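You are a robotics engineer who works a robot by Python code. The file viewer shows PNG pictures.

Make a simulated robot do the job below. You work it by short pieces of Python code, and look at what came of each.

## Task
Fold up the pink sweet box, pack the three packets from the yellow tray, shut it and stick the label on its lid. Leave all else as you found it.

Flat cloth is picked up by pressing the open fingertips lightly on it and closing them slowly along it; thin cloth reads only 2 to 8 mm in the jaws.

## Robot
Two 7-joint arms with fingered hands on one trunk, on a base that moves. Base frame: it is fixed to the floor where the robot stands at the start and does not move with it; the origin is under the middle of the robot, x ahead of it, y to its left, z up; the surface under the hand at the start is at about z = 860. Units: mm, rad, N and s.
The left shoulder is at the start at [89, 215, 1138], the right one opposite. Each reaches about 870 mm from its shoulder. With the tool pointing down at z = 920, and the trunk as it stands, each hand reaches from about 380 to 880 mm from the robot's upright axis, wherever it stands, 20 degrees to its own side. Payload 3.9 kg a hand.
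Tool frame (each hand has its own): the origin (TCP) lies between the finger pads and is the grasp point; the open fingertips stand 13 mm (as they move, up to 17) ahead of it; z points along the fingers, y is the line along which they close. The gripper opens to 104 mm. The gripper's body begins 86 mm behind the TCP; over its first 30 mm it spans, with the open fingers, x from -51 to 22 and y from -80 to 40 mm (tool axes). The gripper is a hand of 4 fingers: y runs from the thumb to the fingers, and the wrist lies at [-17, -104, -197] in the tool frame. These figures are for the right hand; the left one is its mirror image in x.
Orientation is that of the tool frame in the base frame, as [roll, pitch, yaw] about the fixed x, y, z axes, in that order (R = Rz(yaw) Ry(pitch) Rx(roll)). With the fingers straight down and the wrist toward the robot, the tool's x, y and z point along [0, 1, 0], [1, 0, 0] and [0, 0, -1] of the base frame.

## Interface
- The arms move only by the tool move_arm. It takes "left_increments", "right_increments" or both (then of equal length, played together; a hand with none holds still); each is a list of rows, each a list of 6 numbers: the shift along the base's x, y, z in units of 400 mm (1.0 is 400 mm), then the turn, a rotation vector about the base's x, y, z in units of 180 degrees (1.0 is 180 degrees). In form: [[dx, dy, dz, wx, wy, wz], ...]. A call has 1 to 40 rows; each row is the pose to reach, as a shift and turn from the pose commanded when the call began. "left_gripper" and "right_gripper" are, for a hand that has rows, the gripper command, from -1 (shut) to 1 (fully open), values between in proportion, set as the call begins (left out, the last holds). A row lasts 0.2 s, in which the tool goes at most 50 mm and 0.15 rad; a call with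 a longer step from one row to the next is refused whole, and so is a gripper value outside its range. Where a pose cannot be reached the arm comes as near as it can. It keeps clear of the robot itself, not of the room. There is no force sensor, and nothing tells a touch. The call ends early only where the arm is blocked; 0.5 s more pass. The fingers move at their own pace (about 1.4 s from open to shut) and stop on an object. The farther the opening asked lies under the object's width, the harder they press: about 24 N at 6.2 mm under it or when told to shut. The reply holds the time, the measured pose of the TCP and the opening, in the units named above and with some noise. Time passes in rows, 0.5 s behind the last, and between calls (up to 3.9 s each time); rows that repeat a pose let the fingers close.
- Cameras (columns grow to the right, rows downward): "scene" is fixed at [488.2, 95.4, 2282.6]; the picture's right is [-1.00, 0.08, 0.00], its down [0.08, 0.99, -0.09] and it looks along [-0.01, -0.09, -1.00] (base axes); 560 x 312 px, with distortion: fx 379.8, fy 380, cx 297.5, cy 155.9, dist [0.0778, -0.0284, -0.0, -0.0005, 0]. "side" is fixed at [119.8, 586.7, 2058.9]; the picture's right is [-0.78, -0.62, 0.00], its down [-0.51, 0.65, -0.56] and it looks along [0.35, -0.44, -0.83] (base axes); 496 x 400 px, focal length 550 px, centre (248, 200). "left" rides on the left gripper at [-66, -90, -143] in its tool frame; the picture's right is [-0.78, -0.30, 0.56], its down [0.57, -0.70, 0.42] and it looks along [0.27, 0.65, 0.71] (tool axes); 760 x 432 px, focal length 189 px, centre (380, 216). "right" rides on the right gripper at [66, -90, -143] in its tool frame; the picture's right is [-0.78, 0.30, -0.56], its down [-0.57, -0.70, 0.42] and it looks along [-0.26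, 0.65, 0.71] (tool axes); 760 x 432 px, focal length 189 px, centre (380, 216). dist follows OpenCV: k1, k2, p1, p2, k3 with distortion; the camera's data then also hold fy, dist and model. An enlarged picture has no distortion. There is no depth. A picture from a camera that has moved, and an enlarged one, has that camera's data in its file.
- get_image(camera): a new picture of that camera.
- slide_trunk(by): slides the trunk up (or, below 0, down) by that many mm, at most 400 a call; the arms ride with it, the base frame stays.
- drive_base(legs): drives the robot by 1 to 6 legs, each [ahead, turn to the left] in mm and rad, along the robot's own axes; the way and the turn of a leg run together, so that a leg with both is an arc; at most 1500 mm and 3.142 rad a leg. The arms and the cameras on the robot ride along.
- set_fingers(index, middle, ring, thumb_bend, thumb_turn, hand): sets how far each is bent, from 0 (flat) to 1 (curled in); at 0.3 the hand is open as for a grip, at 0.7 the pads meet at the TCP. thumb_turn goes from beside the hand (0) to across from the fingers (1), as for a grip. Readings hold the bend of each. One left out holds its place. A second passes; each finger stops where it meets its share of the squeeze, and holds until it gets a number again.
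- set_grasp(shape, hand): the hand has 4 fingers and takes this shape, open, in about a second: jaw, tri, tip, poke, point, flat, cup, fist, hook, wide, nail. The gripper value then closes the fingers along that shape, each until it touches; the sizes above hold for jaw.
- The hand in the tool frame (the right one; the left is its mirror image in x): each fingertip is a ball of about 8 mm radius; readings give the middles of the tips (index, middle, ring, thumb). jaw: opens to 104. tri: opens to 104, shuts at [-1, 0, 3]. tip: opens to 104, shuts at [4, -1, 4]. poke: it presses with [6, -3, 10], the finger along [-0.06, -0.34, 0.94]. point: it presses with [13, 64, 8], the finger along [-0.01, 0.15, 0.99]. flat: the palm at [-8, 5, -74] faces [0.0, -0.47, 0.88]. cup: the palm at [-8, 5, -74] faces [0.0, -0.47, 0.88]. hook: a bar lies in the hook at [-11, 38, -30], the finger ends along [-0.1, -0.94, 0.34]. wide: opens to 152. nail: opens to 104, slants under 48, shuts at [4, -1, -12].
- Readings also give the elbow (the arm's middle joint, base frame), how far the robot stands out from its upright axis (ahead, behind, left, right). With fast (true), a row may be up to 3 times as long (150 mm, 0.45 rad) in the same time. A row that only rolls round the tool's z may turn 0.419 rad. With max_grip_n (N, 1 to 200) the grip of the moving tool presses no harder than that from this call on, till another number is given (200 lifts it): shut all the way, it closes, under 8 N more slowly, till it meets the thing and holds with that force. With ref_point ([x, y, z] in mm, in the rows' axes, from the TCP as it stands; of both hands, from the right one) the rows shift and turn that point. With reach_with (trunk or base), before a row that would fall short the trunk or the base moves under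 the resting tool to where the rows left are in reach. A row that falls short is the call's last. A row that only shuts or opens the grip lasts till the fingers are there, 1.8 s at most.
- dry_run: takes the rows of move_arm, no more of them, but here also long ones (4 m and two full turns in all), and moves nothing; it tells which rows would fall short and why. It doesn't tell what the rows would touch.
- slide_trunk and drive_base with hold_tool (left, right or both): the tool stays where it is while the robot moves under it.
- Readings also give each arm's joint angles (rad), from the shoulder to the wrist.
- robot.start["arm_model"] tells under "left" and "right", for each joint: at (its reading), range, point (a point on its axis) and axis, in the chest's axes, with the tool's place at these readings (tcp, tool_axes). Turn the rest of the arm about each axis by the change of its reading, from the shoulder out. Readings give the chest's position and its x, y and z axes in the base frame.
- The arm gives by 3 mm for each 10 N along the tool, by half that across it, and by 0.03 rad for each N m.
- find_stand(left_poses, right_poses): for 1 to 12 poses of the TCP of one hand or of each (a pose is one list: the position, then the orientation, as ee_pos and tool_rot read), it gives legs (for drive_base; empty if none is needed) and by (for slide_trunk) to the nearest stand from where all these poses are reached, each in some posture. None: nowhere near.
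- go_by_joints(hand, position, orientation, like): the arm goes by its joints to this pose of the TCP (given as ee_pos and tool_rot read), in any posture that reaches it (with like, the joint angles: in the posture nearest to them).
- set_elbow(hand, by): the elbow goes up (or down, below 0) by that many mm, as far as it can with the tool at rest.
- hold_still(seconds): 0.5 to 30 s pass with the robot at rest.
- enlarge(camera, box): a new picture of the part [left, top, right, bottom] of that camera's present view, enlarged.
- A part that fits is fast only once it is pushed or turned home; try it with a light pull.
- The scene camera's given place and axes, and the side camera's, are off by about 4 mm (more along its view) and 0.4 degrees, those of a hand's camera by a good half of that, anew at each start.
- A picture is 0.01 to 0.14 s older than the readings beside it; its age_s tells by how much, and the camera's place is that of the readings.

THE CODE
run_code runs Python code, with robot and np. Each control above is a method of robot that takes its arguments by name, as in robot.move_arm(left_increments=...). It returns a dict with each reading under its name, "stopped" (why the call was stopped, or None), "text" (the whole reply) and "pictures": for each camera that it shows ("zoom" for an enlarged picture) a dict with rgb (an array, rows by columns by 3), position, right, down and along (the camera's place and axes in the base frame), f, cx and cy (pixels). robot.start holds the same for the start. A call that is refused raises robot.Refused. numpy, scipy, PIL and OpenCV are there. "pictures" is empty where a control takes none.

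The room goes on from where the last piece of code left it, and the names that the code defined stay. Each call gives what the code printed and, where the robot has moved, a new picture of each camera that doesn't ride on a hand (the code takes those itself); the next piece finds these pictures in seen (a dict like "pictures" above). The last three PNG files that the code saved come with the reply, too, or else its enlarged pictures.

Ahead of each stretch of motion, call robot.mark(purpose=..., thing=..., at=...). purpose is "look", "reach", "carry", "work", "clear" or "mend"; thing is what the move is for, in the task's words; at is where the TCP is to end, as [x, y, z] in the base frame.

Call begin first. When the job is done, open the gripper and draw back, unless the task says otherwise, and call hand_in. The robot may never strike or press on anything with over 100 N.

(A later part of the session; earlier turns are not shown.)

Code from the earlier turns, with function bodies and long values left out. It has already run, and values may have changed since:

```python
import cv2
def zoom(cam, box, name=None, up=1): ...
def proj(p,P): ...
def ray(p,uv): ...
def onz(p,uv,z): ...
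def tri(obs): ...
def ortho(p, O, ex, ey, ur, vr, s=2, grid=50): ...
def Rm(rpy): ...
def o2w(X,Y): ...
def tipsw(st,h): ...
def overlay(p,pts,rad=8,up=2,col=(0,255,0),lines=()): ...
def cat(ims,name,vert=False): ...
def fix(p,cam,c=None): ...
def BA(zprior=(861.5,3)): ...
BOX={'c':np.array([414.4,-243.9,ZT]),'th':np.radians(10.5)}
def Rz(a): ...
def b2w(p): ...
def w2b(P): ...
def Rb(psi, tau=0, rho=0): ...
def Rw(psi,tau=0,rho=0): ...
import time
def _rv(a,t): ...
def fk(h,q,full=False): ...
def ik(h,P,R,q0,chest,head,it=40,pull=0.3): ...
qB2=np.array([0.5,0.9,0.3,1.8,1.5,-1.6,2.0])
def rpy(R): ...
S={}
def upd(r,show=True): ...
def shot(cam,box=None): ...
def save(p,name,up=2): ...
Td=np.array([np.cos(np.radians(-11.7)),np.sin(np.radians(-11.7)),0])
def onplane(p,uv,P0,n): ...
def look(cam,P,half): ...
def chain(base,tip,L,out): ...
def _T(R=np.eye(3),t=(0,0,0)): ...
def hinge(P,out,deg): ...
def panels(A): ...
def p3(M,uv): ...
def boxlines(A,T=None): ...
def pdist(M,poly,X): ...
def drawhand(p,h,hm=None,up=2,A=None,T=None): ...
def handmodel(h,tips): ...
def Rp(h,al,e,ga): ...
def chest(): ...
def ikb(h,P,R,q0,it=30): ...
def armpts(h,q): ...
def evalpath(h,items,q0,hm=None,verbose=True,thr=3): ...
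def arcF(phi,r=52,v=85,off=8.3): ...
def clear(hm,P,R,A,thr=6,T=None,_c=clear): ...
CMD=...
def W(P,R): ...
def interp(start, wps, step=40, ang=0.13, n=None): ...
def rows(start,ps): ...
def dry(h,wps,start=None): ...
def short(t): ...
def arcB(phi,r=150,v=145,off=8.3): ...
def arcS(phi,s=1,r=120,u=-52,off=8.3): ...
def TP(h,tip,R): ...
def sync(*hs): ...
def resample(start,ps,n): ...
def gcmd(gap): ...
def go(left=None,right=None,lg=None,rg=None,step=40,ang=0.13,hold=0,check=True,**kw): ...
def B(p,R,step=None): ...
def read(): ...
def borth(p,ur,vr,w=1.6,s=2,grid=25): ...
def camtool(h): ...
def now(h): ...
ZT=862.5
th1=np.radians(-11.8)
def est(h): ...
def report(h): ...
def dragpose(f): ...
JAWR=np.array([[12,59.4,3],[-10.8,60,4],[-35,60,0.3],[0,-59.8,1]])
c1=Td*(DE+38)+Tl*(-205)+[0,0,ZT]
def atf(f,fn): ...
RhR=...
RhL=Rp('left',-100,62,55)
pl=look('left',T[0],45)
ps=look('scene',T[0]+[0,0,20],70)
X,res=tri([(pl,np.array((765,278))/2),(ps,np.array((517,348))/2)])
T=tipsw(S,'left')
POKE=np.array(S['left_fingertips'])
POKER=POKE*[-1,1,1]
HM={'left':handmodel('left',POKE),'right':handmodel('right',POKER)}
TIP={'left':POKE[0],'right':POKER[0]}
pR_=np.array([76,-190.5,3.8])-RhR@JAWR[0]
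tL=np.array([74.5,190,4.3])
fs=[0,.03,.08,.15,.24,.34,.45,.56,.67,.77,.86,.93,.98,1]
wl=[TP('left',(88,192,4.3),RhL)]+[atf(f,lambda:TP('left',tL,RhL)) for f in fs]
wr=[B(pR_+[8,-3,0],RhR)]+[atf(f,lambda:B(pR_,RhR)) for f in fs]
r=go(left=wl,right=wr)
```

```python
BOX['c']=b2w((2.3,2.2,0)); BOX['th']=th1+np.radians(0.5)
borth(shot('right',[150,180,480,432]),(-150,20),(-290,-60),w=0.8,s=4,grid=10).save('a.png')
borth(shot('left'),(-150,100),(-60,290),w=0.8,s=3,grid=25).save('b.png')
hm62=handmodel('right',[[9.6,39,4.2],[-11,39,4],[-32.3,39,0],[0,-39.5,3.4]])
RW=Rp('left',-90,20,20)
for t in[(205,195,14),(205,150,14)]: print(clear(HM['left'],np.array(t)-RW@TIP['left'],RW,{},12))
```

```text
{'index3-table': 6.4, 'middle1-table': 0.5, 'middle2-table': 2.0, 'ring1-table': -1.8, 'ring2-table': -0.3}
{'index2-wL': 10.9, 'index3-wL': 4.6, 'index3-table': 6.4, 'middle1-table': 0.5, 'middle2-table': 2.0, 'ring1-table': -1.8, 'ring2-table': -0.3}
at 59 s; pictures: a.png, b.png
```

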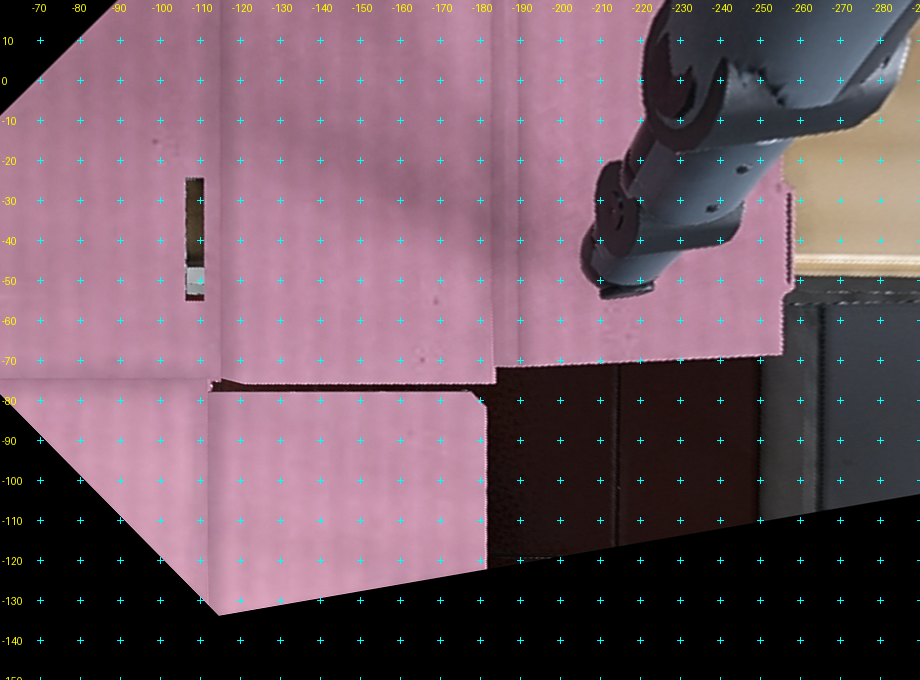

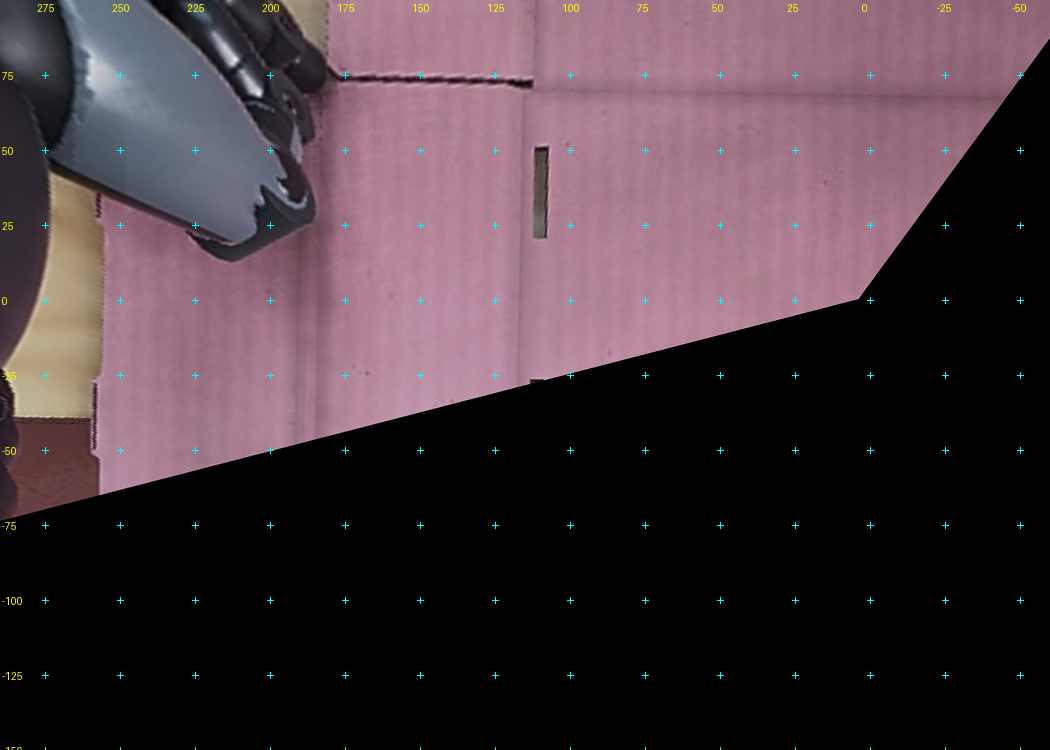

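```python
UE=-43.0; DE=b2w((UE,0,0))@Td
RW=Rp('left',-90,26,12); print(clear(HM['left'],np.array((205,190,16))-RW@TIP['left'],RW,{},12))
def cur(h): return w2b(CMD[h][0]),Rz(-BOX['th'])@CMD[h][1]
pr_,Rr_=cur('right'); pl_,Rl_=cur('left')
pH=np.array([-32,-15,11.0])
robot.mark(purpose='reach',thing='pink sweet box: hold the base',at=b2w(pH).round().tolist())
r=go(right=[B(pr_+[6,0,22],Rr_,25),B((-20,-110,45),Rb(0,-3)),B((-32,-22,32),Rb(0)),B(pH+[0,0,7],Rb(0),14),B(pH,Rb(0),4)],rg=62,
     left=[B(pl_+[8,4,18],Rl_,20),TP('left',(160,205,35),Rp('left',-95,38,28)),TP('left',(205,190,18),RW)])
print(S['left_fingertips'])
```

```text
{'index3-table': 8.4, 'middle1-table': 10.4, 'middle2-table': 11.9, 'ring1-table': 10.3, 'ring2-table': 11.8}
t 61.6 rows 12
left tcp [195.9 192.7  17.9] err [-1.3  1.6 -1. ] [-0.2 -0.   0.1] gap 0.0 tips [[203.0, 190.8, 17.3]] q [ 1.19  0.58 -1.39  0.78  1.56 -0.97  1.74]
right tcp [-31.2 -14.5  13.3] err [0.8 0.5 2.3] [0.2 0.1 0.3] gap 61.9 tips [[6.6, -4.8, 9.7], [7.0, -24.6, 8.8], [7.9, -47.3, 12.0], [-69.9, -14.1, 10.7]] q [ 0.48  0.32 -1.15  1.8  -0.08 -1.61  1.48]
[[-6.8, 0.2, 2.9], [11.1, -4.1, -46.0], [30.2, -6.5, -54.3], [-6.5, -3.9, -39.9]]
at 62 s; pictures: scene, side
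```

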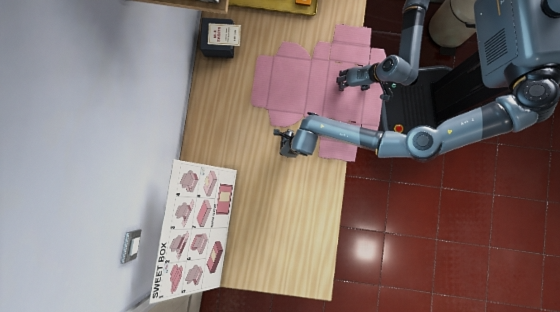

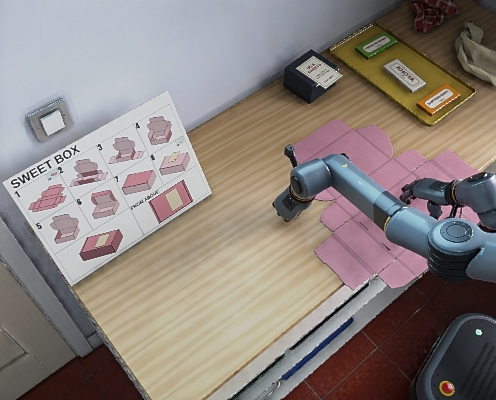

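```python
def rockT(a):
    R=_rv(np.array([0,-1.,0]),np.radians(a)); P=np.array([UE,0,0]); return _T(R,P-R@P)
pH=np.array([-32,-15,10.0])
def rock(a): T=rockT(a); return B(T[:3,:3]@pH+T[:3,3],T[:3,:3]@Rb(0))
robot.mark(purpose='work',thing='pink sweet box: tip the lid end up',at=rock(14)[0].round().tolist())
r=go(right=[rock(a) for a in(1.5,4,7,10,12.5,14)])
overlay(shot('left'),[],lines=boxlines({},rockT(14))).save('a.png'); overlay(look('side',b2w((120,50,20)),280),[],lines=boxlines({},rockT(14))).save('b.png')
```

```text
t 63.3 rows 6
right tcp [-35.4 -15.1  16.6] err [-0.7 -0.1  4.2] [0.3 0.2 0.5] gap 61.9 tips [[2.2, -5.3, 22.2], [2.8, -25.3, 21.9], [2.9, -47.9, 24.5], [-73.7, -15.3, 4.0]] q [ 0.48  0.35 -1.3   1.8  -0.34 -1.6   1.62]
at 63 s; pictures: scene, side, a.png, b.png
```

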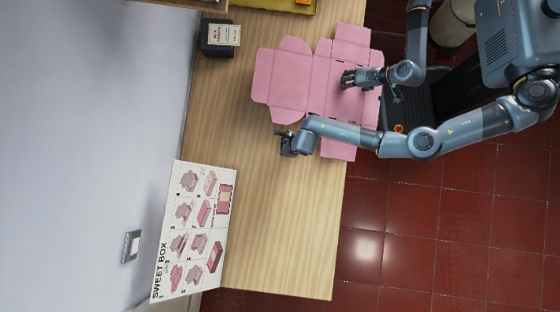

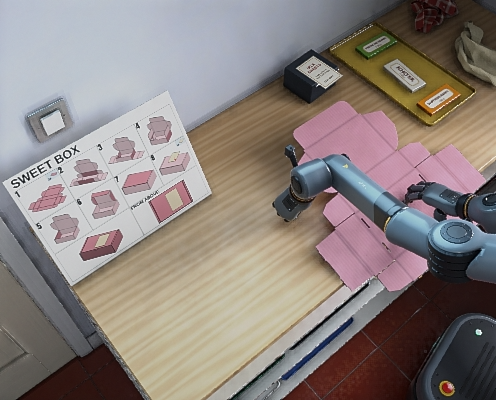

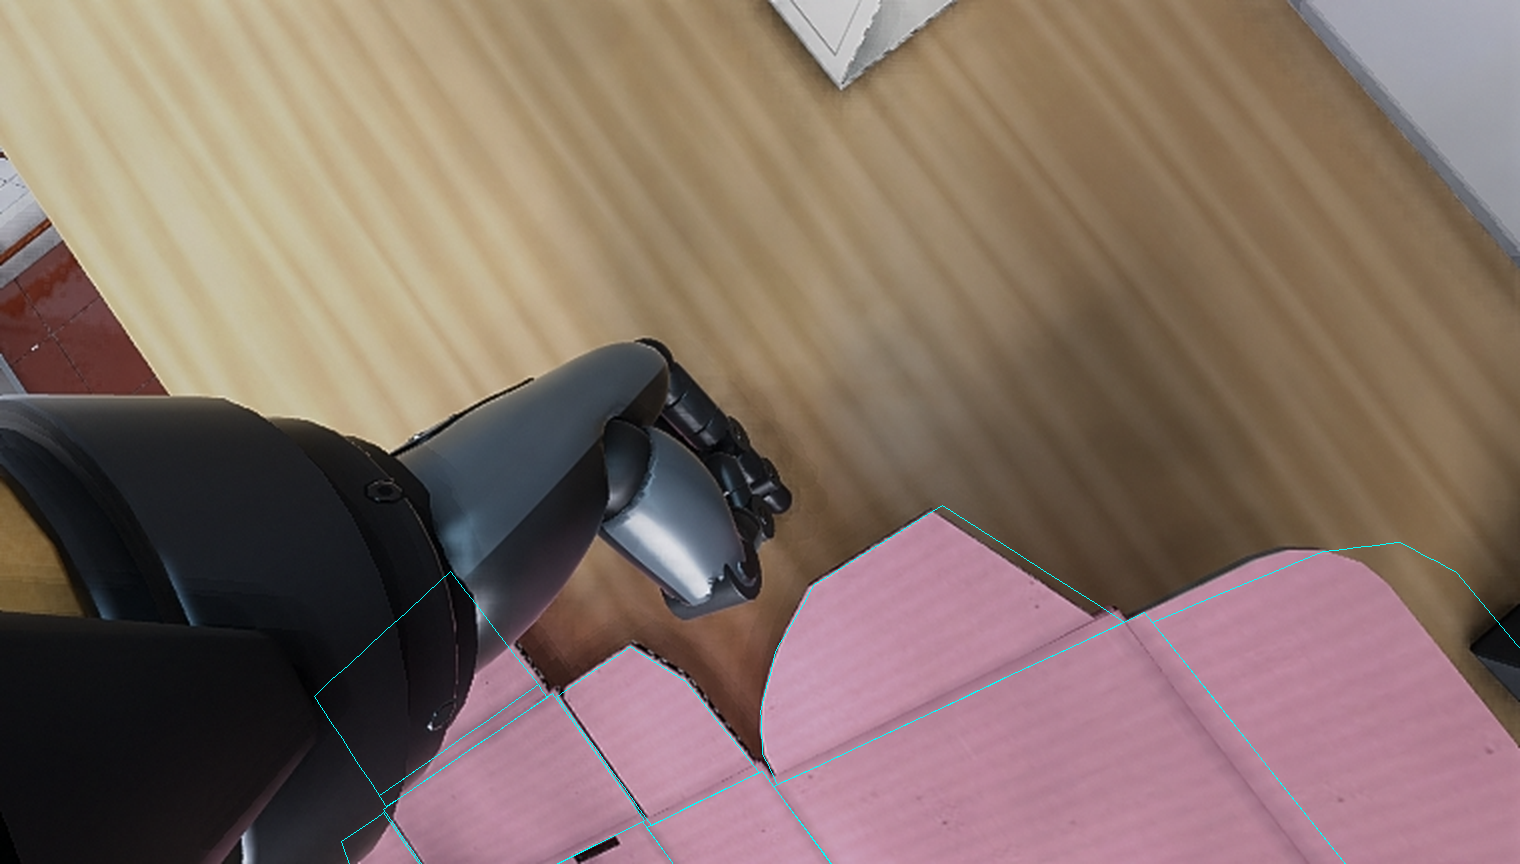

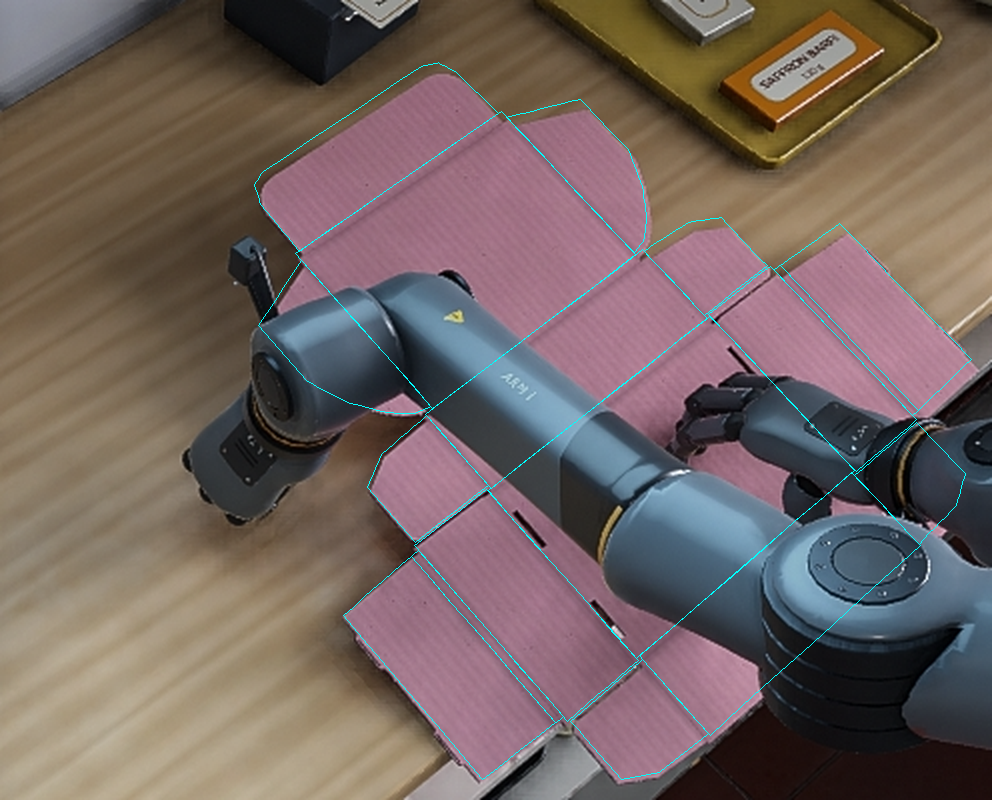

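```python
def rotB(d):
    R=_rv(np.array([0,-1.,0]),np.radians(d)); P=np.array([73.5,0,1.0]); return _T(R,P-R@P)
tW=np.array([200,139,20.]); RW2=Rp('left',-90,24,0)
def Lback(d,roll=None):
    T=rotB(d); t=T[:3,:3]@tW+T[:3,3]; R=rotB(d if roll is None else roll)[:3,:3]@RW2; return t-R@TIP['left'],R
print(clear(HM['left'],*Lback(0),{},8,rockT(13)))
its=[(*Lback(d,min(d,0.85*d+5)),{'B':d+17}) for d in(0,20,40,60,73,90,100)]
o=evalpath('left',its,S['left_joint angles'])
for x,it in zip(o,its):
    ap=w2b(armpts('left',x[3])); print(min(pdist(M,poly,ap).min() for M,poly in panels(it[2]).values())-38,end=' ')
print(short(dry('left',[W(*i[:2]) for i in its])))
for a in(90,105,115,125): print(a,clear(hm62,np.array([-32,-15,13.]),Rb(0),{'B':a},15))
```

```text
{'middle2-wL': 7.1, 'middle3-wL': 3.6, 'ring2-wL': 7.9, 'th2-wL': -5.5, 'th3-wL': -9.0}
[192. 139.  22.] err 3 m 0.43 [ 1.26  0.33 -1.31  0.46  1.57 -1.21  1.75] [ 130.  -83. 1201.] {'index2-wL': -4.1, 'index3-wL': 1.7, 'middle2-wL': 2.1}
[178. 139.  62.] err 0 m 0.77 [ 1.05  0.83 -1.25  1.38  1.17 -0.91  2.24] [  82.   66. 1198.] {'index2-wL': -4.1, 'index3-wL': 1.7, 'middle2-wL': 2.1}
[151. 139.  94.] err 0 m 0.72 [ 0.55  0.81 -0.77  1.68  0.58 -0.87  2.28] [  -3.   94. 1106.] {'index2-wL': -4.2, 'index3-wL': 1.7, 'middle2-wL': 2.1}
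[114. 139. 115.] err 0 m 0.68 [ 0.16  0.54 -0.43  1.83  0.23 -0.71  2.06] [ -94.   49. 1023.] {'index2-wL': -4.2, 'index3-wL': 1.9, 'middle2-wL': 2.0}
[ 87. 139. 122.] err 0 m 0.63 [-0.02  0.37 -0.32  1.88  0.14 -0.5   1.87] [-147.   10.  997.] {'index2-wL': -4.2, 'index3-wL': 2.0, 'middle2-wL': 2.0}
[ 51. 139. 120.] err 0 m 0.65 [-0.18  0.29 -0.29  1.86  0.13 -0.12  1.74] [-195.  -12.  990.] {'index2-wL': -4.2, 'index3-wL': 2.1, 'middle2-wL': 1.9}
[ 30. 139. 115.] err 0 m 0.69 [-0.22  0.29 -0.3   1.81  0.19  0.13  1.64] [-210.  -13.  992.] {'index2-wL': -4.1, 'index3-wL': 2.2, 'middle2-wL': 1.9}
165.40085438048393 164.59448865621087 164.151758529165 139.77018294747063 119.4053042290951 78.15118248819677 55.442833890585334 every row is in reach
90 {'index3-base': -0.6, 'middle3-base': -0.4, 'ring3-base': 3.6, 'th3-base': -0.5, 'th3-F': -0.3, 'index3-table': 1.2, 'middle3-table': 1.4, 'ring3-table': 5.4}
105 {'index3-base': -0.6, 'middle3-base': -0.4, 'ring3-base': 3.6, 'th3-base': -0.5, 'th3-F': -0.3, 'index3-table': 1.2, 'middle3-table': 1.4, 'ring3-table': 5.4}
115 {'index3-base': -0.6, 'middle3-base': -0.4, 'ring3-base': 3.6, 'th3-base': -0.5, 'th3-F': -0.3, 'middle1-lid': 12.4, 'palm-lid': 14.6, 'index3-table': 1.2, 'middle3-table': 1.4, 'ring3-table': 5.4}
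125 {'index3-base': -0.6, 'middle3-base': -0.4, 'ring3-base': 3.6, 'th3-base': -0.5, 'th3-F': -0.3, 'index1-B': 9.5, 'index2-B': 11.0, 'middle1-B': 6.7, 'middle2-B': 8.2, 'ring1-B': 6.2, 'ring2-B': 7.7, 'index1-lid': -3.5, 'index2-lid': 9.0, 'middle1-lid': -8.3, 'middle2-lid': 5.9, 'ring1-lid': -4.1, 'ring2-lid': 5.3, 'palm-lid': -7.2, 'ring-lid': 10.4, 'ring-tuck': 9.7, 'wrist-tuck': 7.3, 'index3-table': 1.2, 'middle3-table': 1.4, 'ring3-table': 5.4}
at 63 s; pictures: scene, side
```

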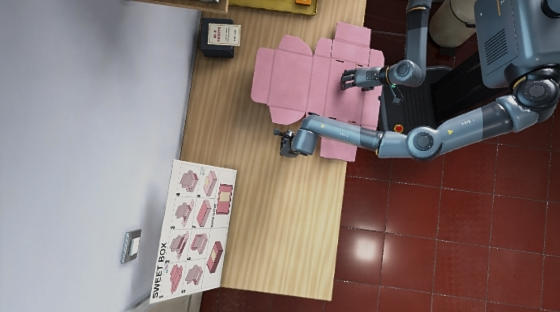

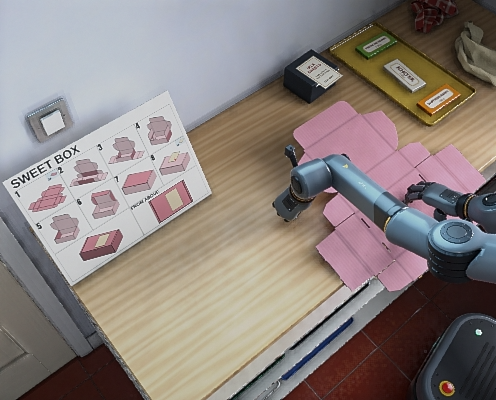

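```python
pl=look('left',b2w((215,150,55)),60); pr=look('right',b2w((215,150,55)),70)
cat([overlay(pl,[],up=1,lines=boxlines({},rockT(13))),overlay(pr,[],up=1,lines=boxlines({},rockT(13)))],'a.png')
```

```text
at 63 s; pictures: a.png
```

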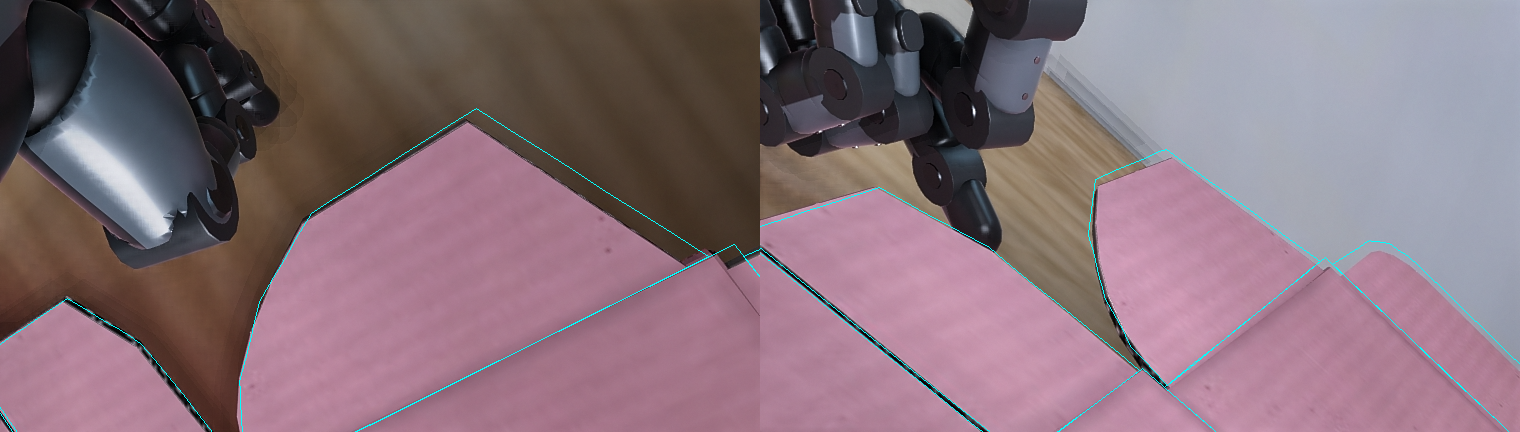

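```python
tW=np.array([198,141,33.]); RW2=rotB(10)[:3,:3]@Rp('left',-90,24,0)
print(clear(HM['left'],*Lback(0),{},8,rockT(12.7)))
robot.mark(purpose='reach',thing='lid of the pink sweet box',at=b2w(tW).round().tolist())
P,R=Lback(0)
r=go(left=[B(P+[0,38,-1],R,15),B(P,R,14)])
robot.mark(purpose='work',thing='pink sweet box: fold the back wall up',at=b2w(Lback(68)[0]).round().tolist())
r=go(right=[rock(a) for a in(11,7,3,0,-3)],left=[W(*Lback(d)) for d in(0,0.5,1,2,4)])
r=go(left=[W(*Lback(d,0.88*d)) for d in np.arange(8,69,6)])
A={'B':90}
overlay(look('side',b2w((60,0,120)),260),[],lines=boxlines(A)).save('a.png'); overlay(shot('left'),[],lines=boxlines(A)).save('b.png'); overlay(look('scene',b2w((60,0,120)),260),[],lines=boxlines(A)).save('c.png')
report('right')
```

```text
{'index1-wL': 6.9, 'index2-wL': -0.4, 'index3-wL': 4.3, 'middle2-wL': 5.1, 'middle3-wL': 7.0, 'th3-wL': 5.6}
t 64.8 rows 5
left tcp [189.3 142.1  33.3] err [-0.9  0.6 -0.7] [ 0.1  0.2 -0.2] gap 0.0 tips [[196.6, 140.7, 32.7]] q [ 1.22  0.66 -1.44  1.03  1.51 -0.97  2.04]
t 66.3 rows 5
left tcp [186.  142.7  41. ] err [-1.7  1.2 -1.1] [ 0.1  0.  -0.2] gap 0.0 tips [[193.4, 141.0, 39.0]] q [ 1.2   0.74 -1.45  1.17  1.43 -0.89  2.13]
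right tcp [-32.5 -14.5  16.1] err [-1.   0.5  6.6] [ 0.3 -0.7  0.1] gap 60.2 tips [[5.6, -4.3, 10.8], [5.7, -25.8, 11.2], [6.4, -47.4, 13.1], [-71.3, -13.9, 15.5]] q [ 0.5   0.31 -1.13  1.81 -0.03 -1.63  1.46]
t 69.1 rows 11
left tcp [ 83.5 144.6 121.5] err [-2.2  3.1 -0.6] [ 0.3 -0.1  0.2] gap 0.0 tips [[87.5, 142.5, 128.2]] q [ 0.05  0.7  -0.54  1.77 -0.4  -0.3   2.72]
right tcp [-32.3 -13.3  15.8] err [-0.8  1.7  6.4] [ 0.3 -0.6  0.1] gap 60.2 tips [[5.5, -2.6, 9.9], [5.1, -24.1, 10.6], [6.6, -46.2, 12.8], [-71.1, -12.7, 15.4]] q [ 0.5   0.31 -1.13  1.81 -0.03 -1.63  1.46]
at 69 s; pictures: scene, side, a.png, b.png, c.png
```

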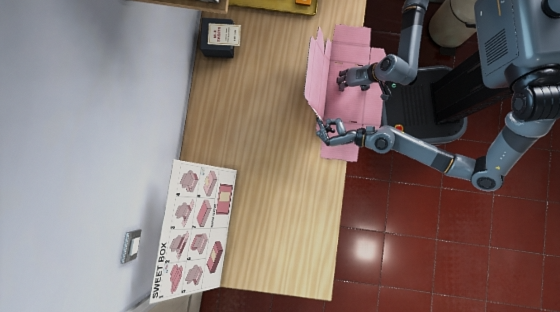

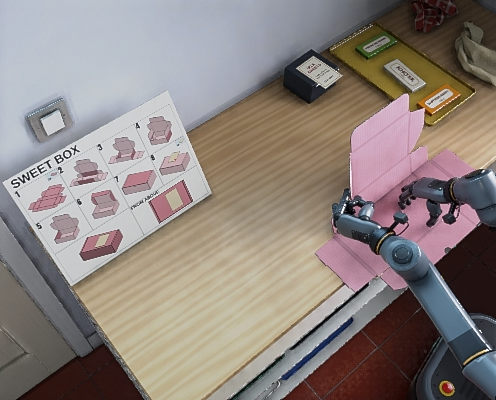

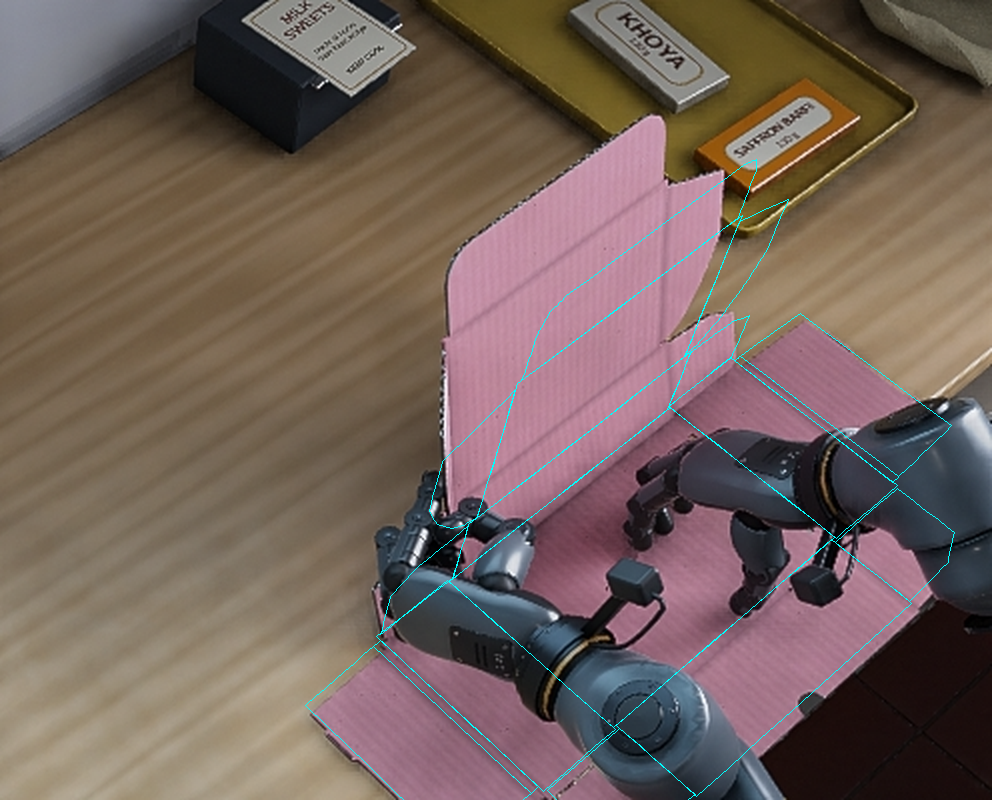

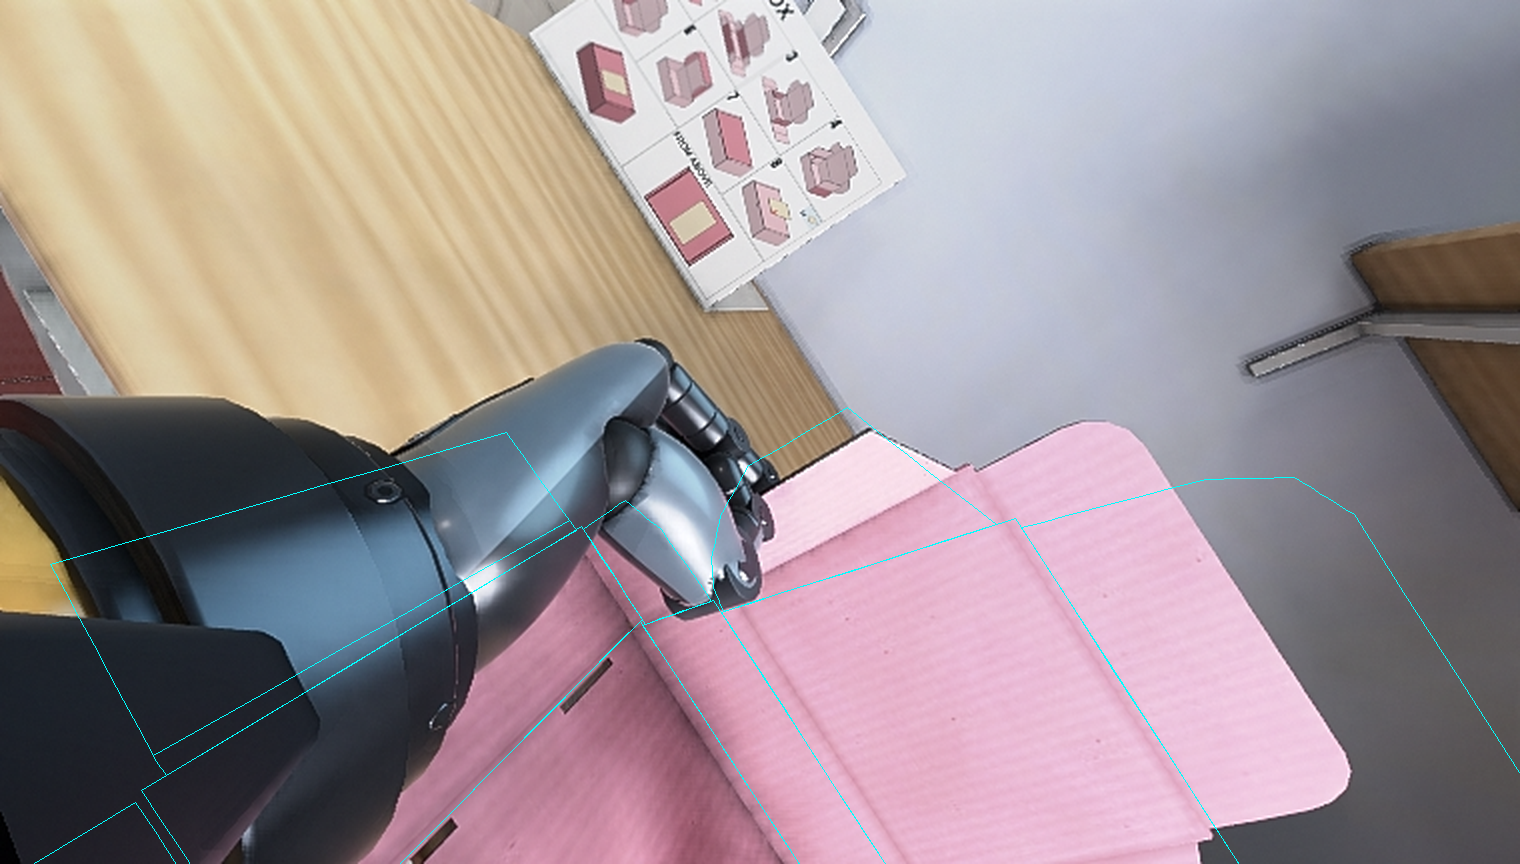

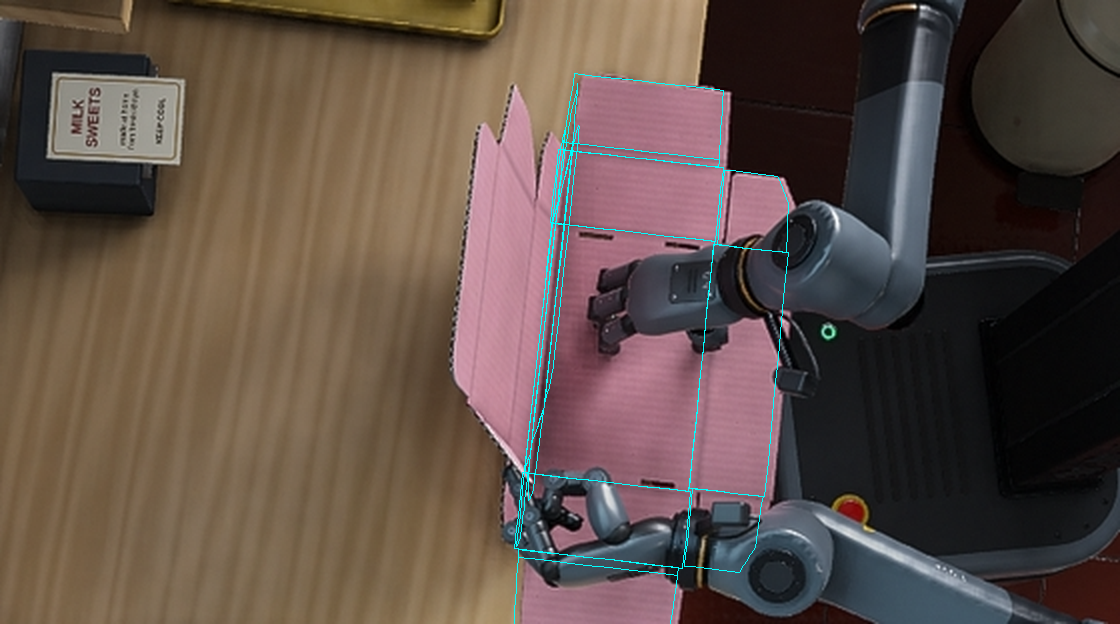

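```python
def classify(p):
    im=p['rgb'].astype(np.float32); R_,G_,B_=im[...,0],im[...,1],im[...,2]; s=im.sum(2)+1
    pink=((R_-G_)/s>0.035)&((B_-G_)/s>0.004)&(s>170)&((R_-G_)/s<0.2)
    wood=((G_-B_)/s>0.025)&(s>120)
    floor=((R_-G_)/s>0.12)&((B_-G_)/s<0.03)&~pink
    return pink,(wood|floor)&~pink
def render(p,A,sc=1):
    H,Wd=p['rgb'].shape[:2]; m=np.zeros((H,Wd),np.uint8)
    for n,(M,poly) in panels(A).items():
        P=b2w(p3(M,poly)); z=(P-p['position'])@p['along']
        if z.max()<15: continue
        if z.min()<15:
            Q=[]
            for i in range(len(P)):
                a,b,za,zb=P[i],P[(i+1)%len(P)],z[i],z[(i+1)%len(P)]
                if za>=15:Q.append(a)
                if (za<15)!=(zb<15):Q.append(a+(b-a)*(15-za)/(zb-za))
            P=np.array(Q)
        uv=np.clip(proj(p,P)-0.5,-2e4,2e4); cv2.fillPoly(m,[np.round(uv*16).astype(np.int32)],255,cv2.LINE_AA,4)
    return m.astype(np.float32)/255
def vtx(A,n,uv): return b2w(p3(panels(A)[n][0],np.array(uv,float)))[0]
def fit(ps,A,keys,pose=True,pts=(),steps=(6,3,1.5,.7,.35)):
    A=dict(A); cl=[classify(p) for p in ps]; wt=[(((BOX['c']-p['position'])@p['along'])/p['f'])**2 for p in ps]
    wt=[min(w,1.5)*(0.5 if abs(p['position'][2]-ZT)<600 else 1) for w,p in zip(wt,ps)]
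    def loss():
        L=0
        for p,(pk,bg),w in zip(ps,cl,wt):
            m=render(p,A); L+=w*((1-m)[pk].sum()+m[bg].sum())
        for p,uv,n,c in pts:
            P=vtx(A,n,c); d=(P-p['position'])@p['along']; L+=20*np.sum(((proj(p,P)[0]-uv)*d/p['f'])**2)
        return L
    def mv(k,d):
        if k=='u':BOX['c']=b2w((d*.6,0,0))
        elif k=='v':BOX['c']=b2w((0,d*.6,0))
        elif k=='th':BOX['th']+=np.radians(d*.25)
        else:A[k]=A.get(k,0)+d
    c_,t_=BOX['c'].copy(),BOX['th']; best=loss()
    for s in steps:
        for it in range(6):
            imp=False
            for k in (['u','v','th'] if pose else [])+list(keys):
                for d in(s,-s):
                    mv(k,d); L=loss()
                    if L<best-1e-6:
                        best=L;imp=True
                        while True:
                            mv(k,d);L=loss()
                            if L<best-1e-6:best=L
                            else: mv(k,-d);break
                        break
                    mv(k,-d)
            if not imp:break
    print({k:round(v,1) for k,v in A.items()},'shift',((BOX['c']-c_)@Rz(t_)).round(1),'dth',round(np.degrees(BOX['th']-t_),2),'edge u',round((DE-BOX['c']@Td),1))
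    return A
def views(c=(30,0,70),half=270): return [look('side',b2w(c),half),look('scene',b2w(c),half),shot('left'),shot('right')]
def show(ps,A,up=(2,2,2,2),idx=(0,1,2)):
    for n,i in zip('abc',idx): overlay(ps[i],[],up=up[i],lines=boxlines(A)).save(n+'.png')
t0=time.time(); ps=views(); A=fit(ps,{'B':73,'lid':3,'wL':40},['B','lid','wL','tuck','wR']); print(time.time()-t0); show(ps,A,idx=(0,1,3))
```

```text
{'B': 72.0, 'lid': 3.3, 'wL': 38.0, 'tuck': -5.9, 'wR': -5.8} shift [-7.2  2.7  0. ] dth 0.0 edge u -35.8
7.792195796966553
at 69 s; pictures: a.png, b.png, c.png
```

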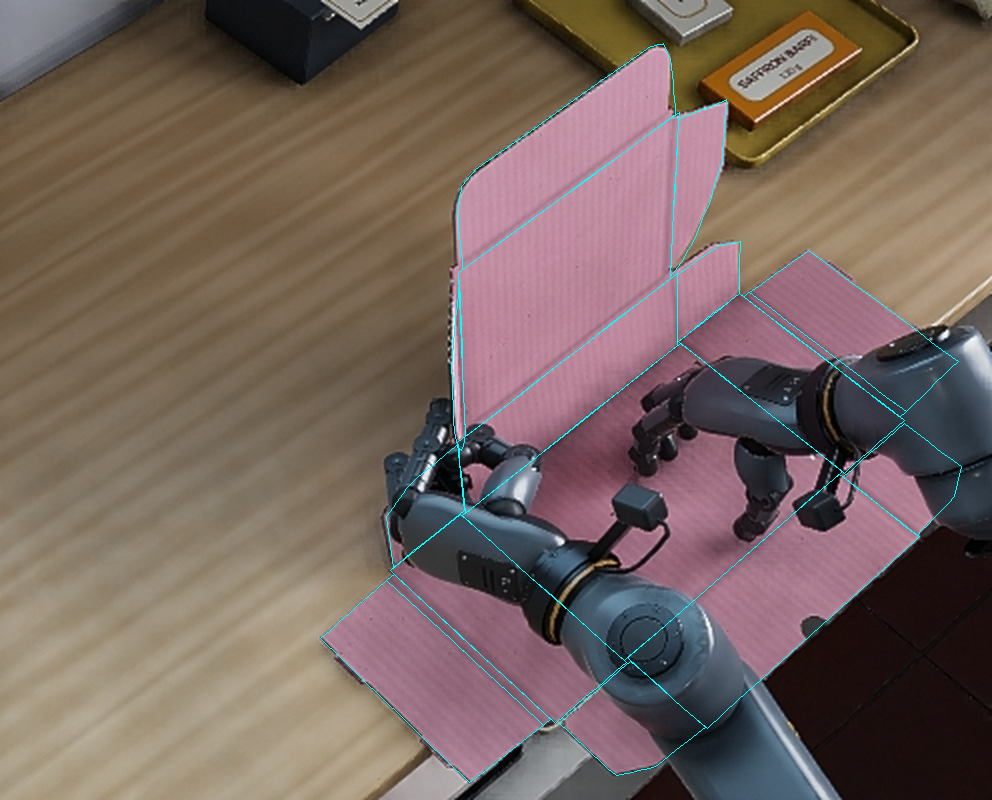

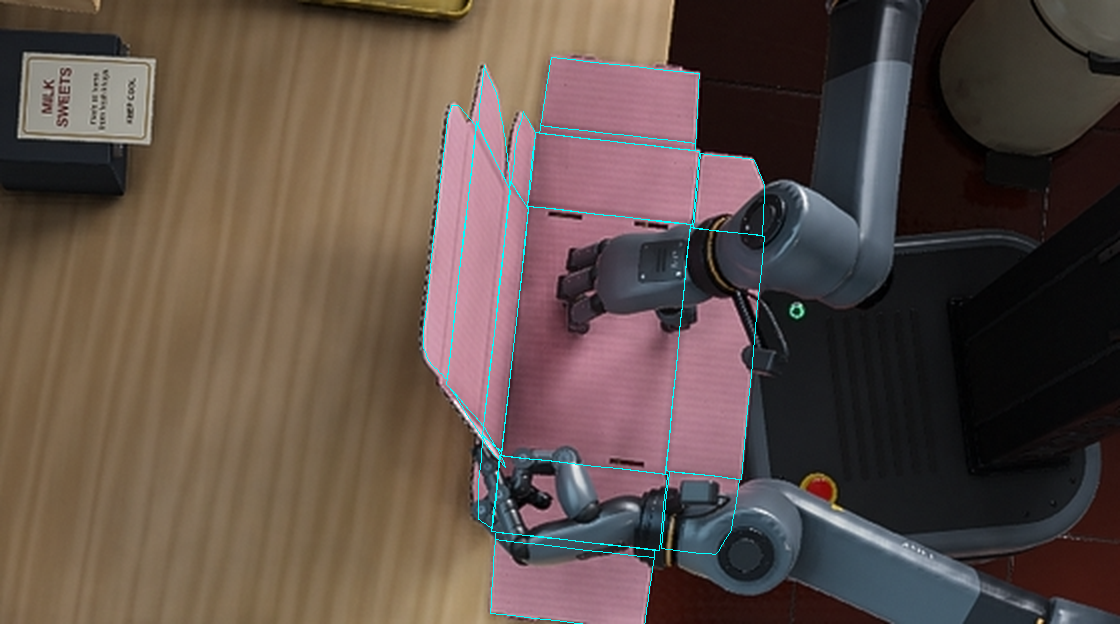

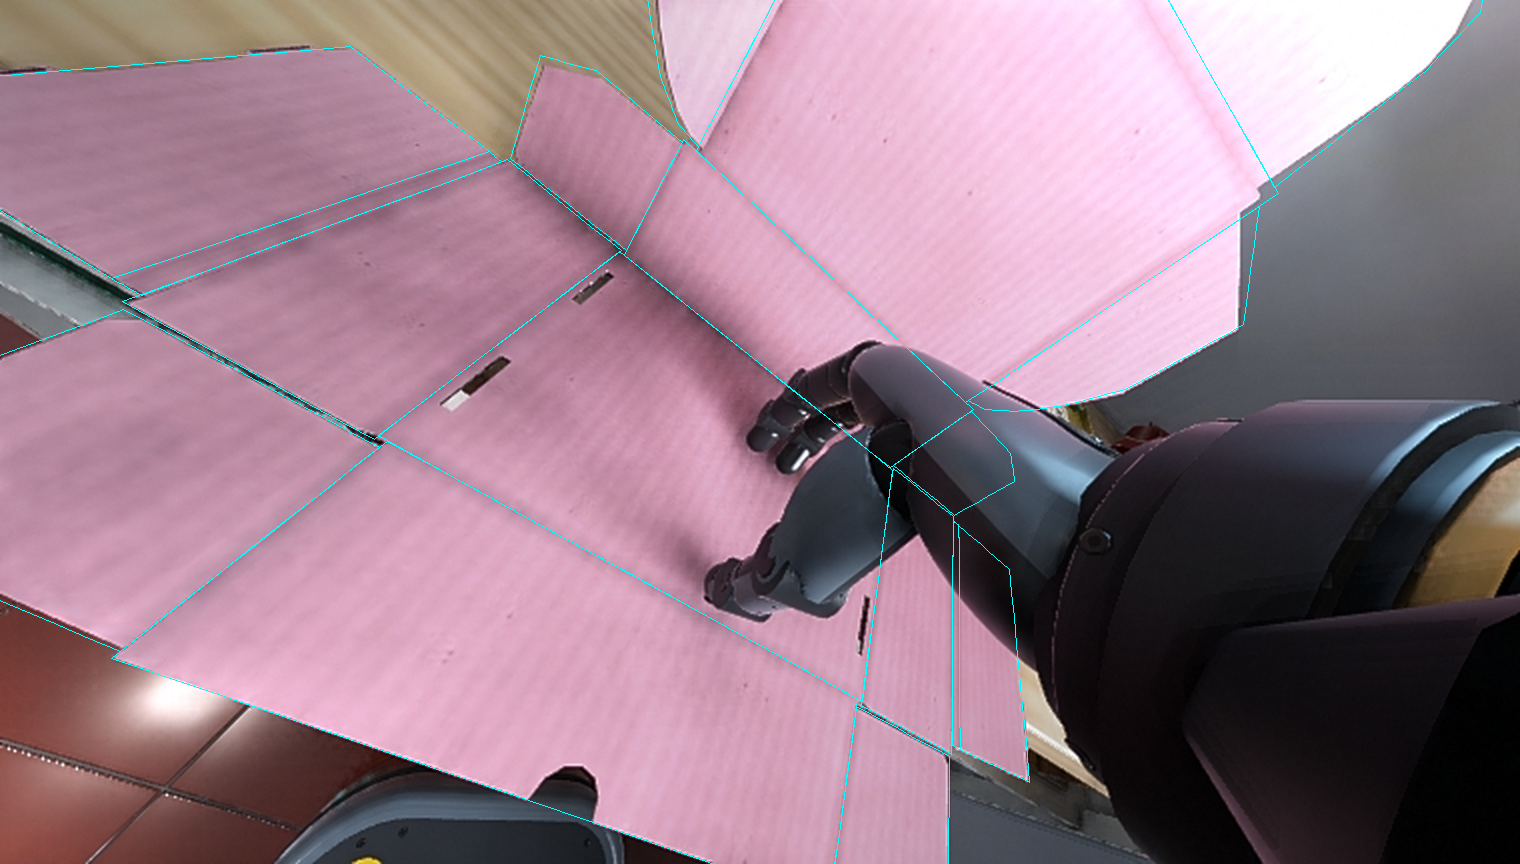

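```python
def armclear(h,q,A):
    ap=w2b(armpts(h,q)); return round(float(min(pdist(M,poly,ap).min() for M,poly in panels(A).values())-37),0)
res=[]
for rr in(62,90):
 for al in(-105,-120,-135):
  for e in(10,22,35):
    for ga in(-20,0,20,40):
        R=Rp('left',al,e,ga); its=[(arcB(ph,rr,93)-R@TIP['left'],R,{'B':ph,'wL':25}) for ph in(72,95,120)]
        cs=[clear(HM['left'],P,R_,A_,30) for P,R_,A_ in its]
        mc=min([v for c in cs for k,v in c.items() if not k.startswith('index3')]+[30])
        if mc>-4:
            o=evalpath('left',its,qB2,verbose=False)
            worst=min(((v,k) for c in cs for k,v in c.items() if not k.startswith('index3')))
            res.append((rr,al,e,ga,worst,round(max(x[0] for x in o)),round(float(min(x[1] for x in o)),2),[armclear('left',x[3],it[2]) for x,it in zip(o,its)]))
for x in res: print(x)
```

```text
at 69 s; pictures: none, as the robot has not moved
```

```python
res=[]
for rr in(62,95):
 for al in(-120,-140,-160,-180):
  for e in(10,25,40,55):
    for ga in(-90,-45,0,45,90):
        R=Rp('left',al,e,ga); its=[(arcB(ph,rr,93)-R@TIP['left'],R,{'B':ph,'wL':25}) for ph in(80,95,120)]
        cs=[clear(HM['left'],P,R_,A_,30) for P,R_,A_ in its]
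        worst=min(((v,k,i) for i,c in enumerate(cs) for k,v in c.items() if not k.startswith('index3')))
        res.append((worst,rr,al,e,ga,its))
res.sort(key=lambda x:-x[0][0])
for x in res[:40]:
    o=evalpath('left',x[5],qB2,verbose=False)
    print(x[:5],round(max(y[0] for y in o)),round(float(min(y[1] for y in o)),2),[armclear('left',y[3],it[2]) for y,it in zip(o,x[5])])
R=Rp('left',-120,22,0); print([clear(HM['left'],arcB(ph,62,93)-R@TIP['left'],R,{'B':ph,'wL':25},3) for ph in(72,95,120)])
```

```text
((15.1, 'index2-lid', 0), 95, -160, 10, -90) 263 0.04 [4.0, 6.0, 63.0]
((15.0, 'ring2-B', 2), 95, -180, 10, 90) 205 0.0 [87.0, 61.0, 63.0]
((14.1, 'th2-lid', 0), 95, -180, 10, -90) 233 0.0 [-33.0, -13.0, -8.0]
((13.7, 'index2-lid', 0), 62, -180, 25, 90) 185 0.0 [80.0, 61.0, 76.0]
((13.7, 'index2-lid', 0), 95, -180, 25, 90) 174 0.0 [85.0, 69.0, 82.0]
((12.9, 'th2-wL', 0), 62, -180, 10, 45) 105 0.0 [54.0, 46.0, 57.0]
((12.9, 'th2-wL', 0), 95, -180, 10, 45) 100 0.0 [64.0, 56.0, 66.0]
((12.3, 'index2-lid', 0), 95, -140, 10, -90) 334 0.0 [32.0, 32.0, 138.0]
((12.2, 'index2-lid', 0), 95, -160, 25, 90) 89 0.04 [92.0, 80.0, 74.0]
((12.1, 'ring2-wL', 0), 62, -160, 10, -45) 69 0.03 [-33.0, -27.0, 22.0]
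((12.1, 'ring2-wL', 0), 95, -160, 10, -45) 66 0.0 [-16.0, -9.0, 31.0]
((10.4, 'index2-lid', 0), 62, -180, 40, 90) 138 0.01 [68.0, 61.0, 80.0]
((10.4, 'index2-lid', 0), 95, -180, 40, 90) 149 0.0 [105.0, 101.0, 110.0]
((9.1, 'index2-lid', 0), 95, -160, 40, 90) 67 0.14 [87.0, 78.0, 86.0]
((8.5, 'ring2-eBL', 2), 95, -160, 10, 90) 112 0.0 [101.0, 84.0, 74.0]
((8.2, 'index2-lid', 0), 95, -120, 10, -90) 373 0.0 [71.0, 37.0, 146.0]
((7.4, 'cam-table', 2), 62, -120, 10, -90) 301 0.0 [22.0, 28.0, 52.0]
((7.4, 'cam-table', 2), 62, -140, 10, -90) 310 0.0 [-4.0, -18.0, 48.0]
((7.4, 'cam-table', 2), 62, -160, 10, -90) 247 0.0 [-24.0, -25.0, 42.0]
((7.4, 'cam-table', 2), 62, -180, 10, -90) 268 0.0 [-37.0, -32.0, -27.0]
((6.3, 'index2-lid', 0), 62, -180, 55, 90) 107 0.02 [69.0, 63.0, 78.0]
((6.3, 'index2-lid', 0), 95, -180, 55, 90) 98 0.0 [84.0, 79.0, 87.0]
((5.7, 'th2-wL', 0), 62, -180, 25, 45) 41 0.08 [48.0, 55.0, 63.0]
((5.7, 'th2-wL', 0), 95, -180, 25, 45) 37 0.27 [63.0, 67.0, 108.0]
((5.3, 'ring2-wL', 0), 62, -140, 10, -45) 84 0.0 [-24.0, -14.0, 33.0]
((5.3, 'ring2-wL', 0), 95, -140, 10, -45) 83 0.0 [1.0, 5.0, 54.0]
((5.2, 'index2-lid', 0), 95, -160, 55, 90) 35 0.06 [85.0, 79.0, 100.0]
((4.8, 'ring1-lid', 0), 62, -160, 25, -90) 225 0.0 [-15.0, -15.0, 55.0]
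((4.8, 'ring1-lid', 0), 95, -160, 25, -90) 223 0.01 [4.0, 7.0, 69.0]
((4.3, 'th1-wL', 0), 62, -160, 10, 45) 39 0.0 [49.0, 56.0, 73.0]
((4.3, 'th1-wL', 0), 95, -160, 10, 45) 33 0.0 [72.0, 78.0, 84.0]
((1.9, 'th1-lid', 0), 62, -180, 10, -45) 40 0.04 [-33.0, -37.0, 4.0]
((1.9, 'th1-lid', 0), 95, -180, 10, -45) 37 0.0 [-36.0, -24.0, -23.0]
((1.7, 'ring2-lid', 0), 62, -180, 25, -90) 131 0.0 [-18.0, -12.0, 11.0]
((1.7, 'ring2-lid', 0), 95, -180, 25, -90) 116 0.0 [-22.0, -30.0, -6.0]
((1.4, 'th2-eBL', 0), 62, -160, 55, 90) 43 0.06 [70.0, 69.0, 85.0]
((1.2, 'ring1-wL', 0), 62, -140, 25, -90) 243 0.02 [-18.0, 20.0, 96.0]
((1.2, 'ring1-wL', 0), 95, -140, 25, -90) 390 0.0 [18.0, 25.0, 155.0]
((-0.4, 'th2-wL', 0), 95, -140, 25, 90) 30 0.33 [101.0, 94.0, 86.0]
((-0.8, 'ring2-wL', 0), 62, -160, 25, -45) 7 0.27 [-36.0, -24.0, 63.0]
[{'index3-B': -0.1, 'index3-lid': 1.5, 'th1-lid': 0.6, 'th2-lid': -5.5, 'th3-lid': -7.3, 'cam-tuck': -8.9, 'middle1-eBL': 2.4, 'middle2-eBL': 0.4, 'ring1-eBL': -2.1, 'ring2-eBL': -0.6, 'middle2-wL': -2.7, 'middle3-wL': -5.5, 'ring2-wL': 0.3, 'ring3-wL': -0.4, 'th1-wL': -14.8, 'th2-wL': -2.9, 'th3-wL': -7.6, 'palm-wL': -16.2, 'ring-wL': -18.1}, {'index3-B': -0.1, 'index3-lid': 1.6, 'th1-lid': -5.0, 'th2-lid': -1.5, 'th3-lid': 1.8, 'ring1-eBL': -0.6, 'ring2-eBL': 0.9, 'ring2-wL': -8.3, 'ring3-wL': -6.4, 'th1-wL': -2.3, 'th2-wL': 1.1, 'ring-wL': -1.2}, {'index3-B': -0.1, 'index3-lid': 1.6, 'ring1-eBL': 2.7}]
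at 69 s; pictures: none, as the robot has not moved
```

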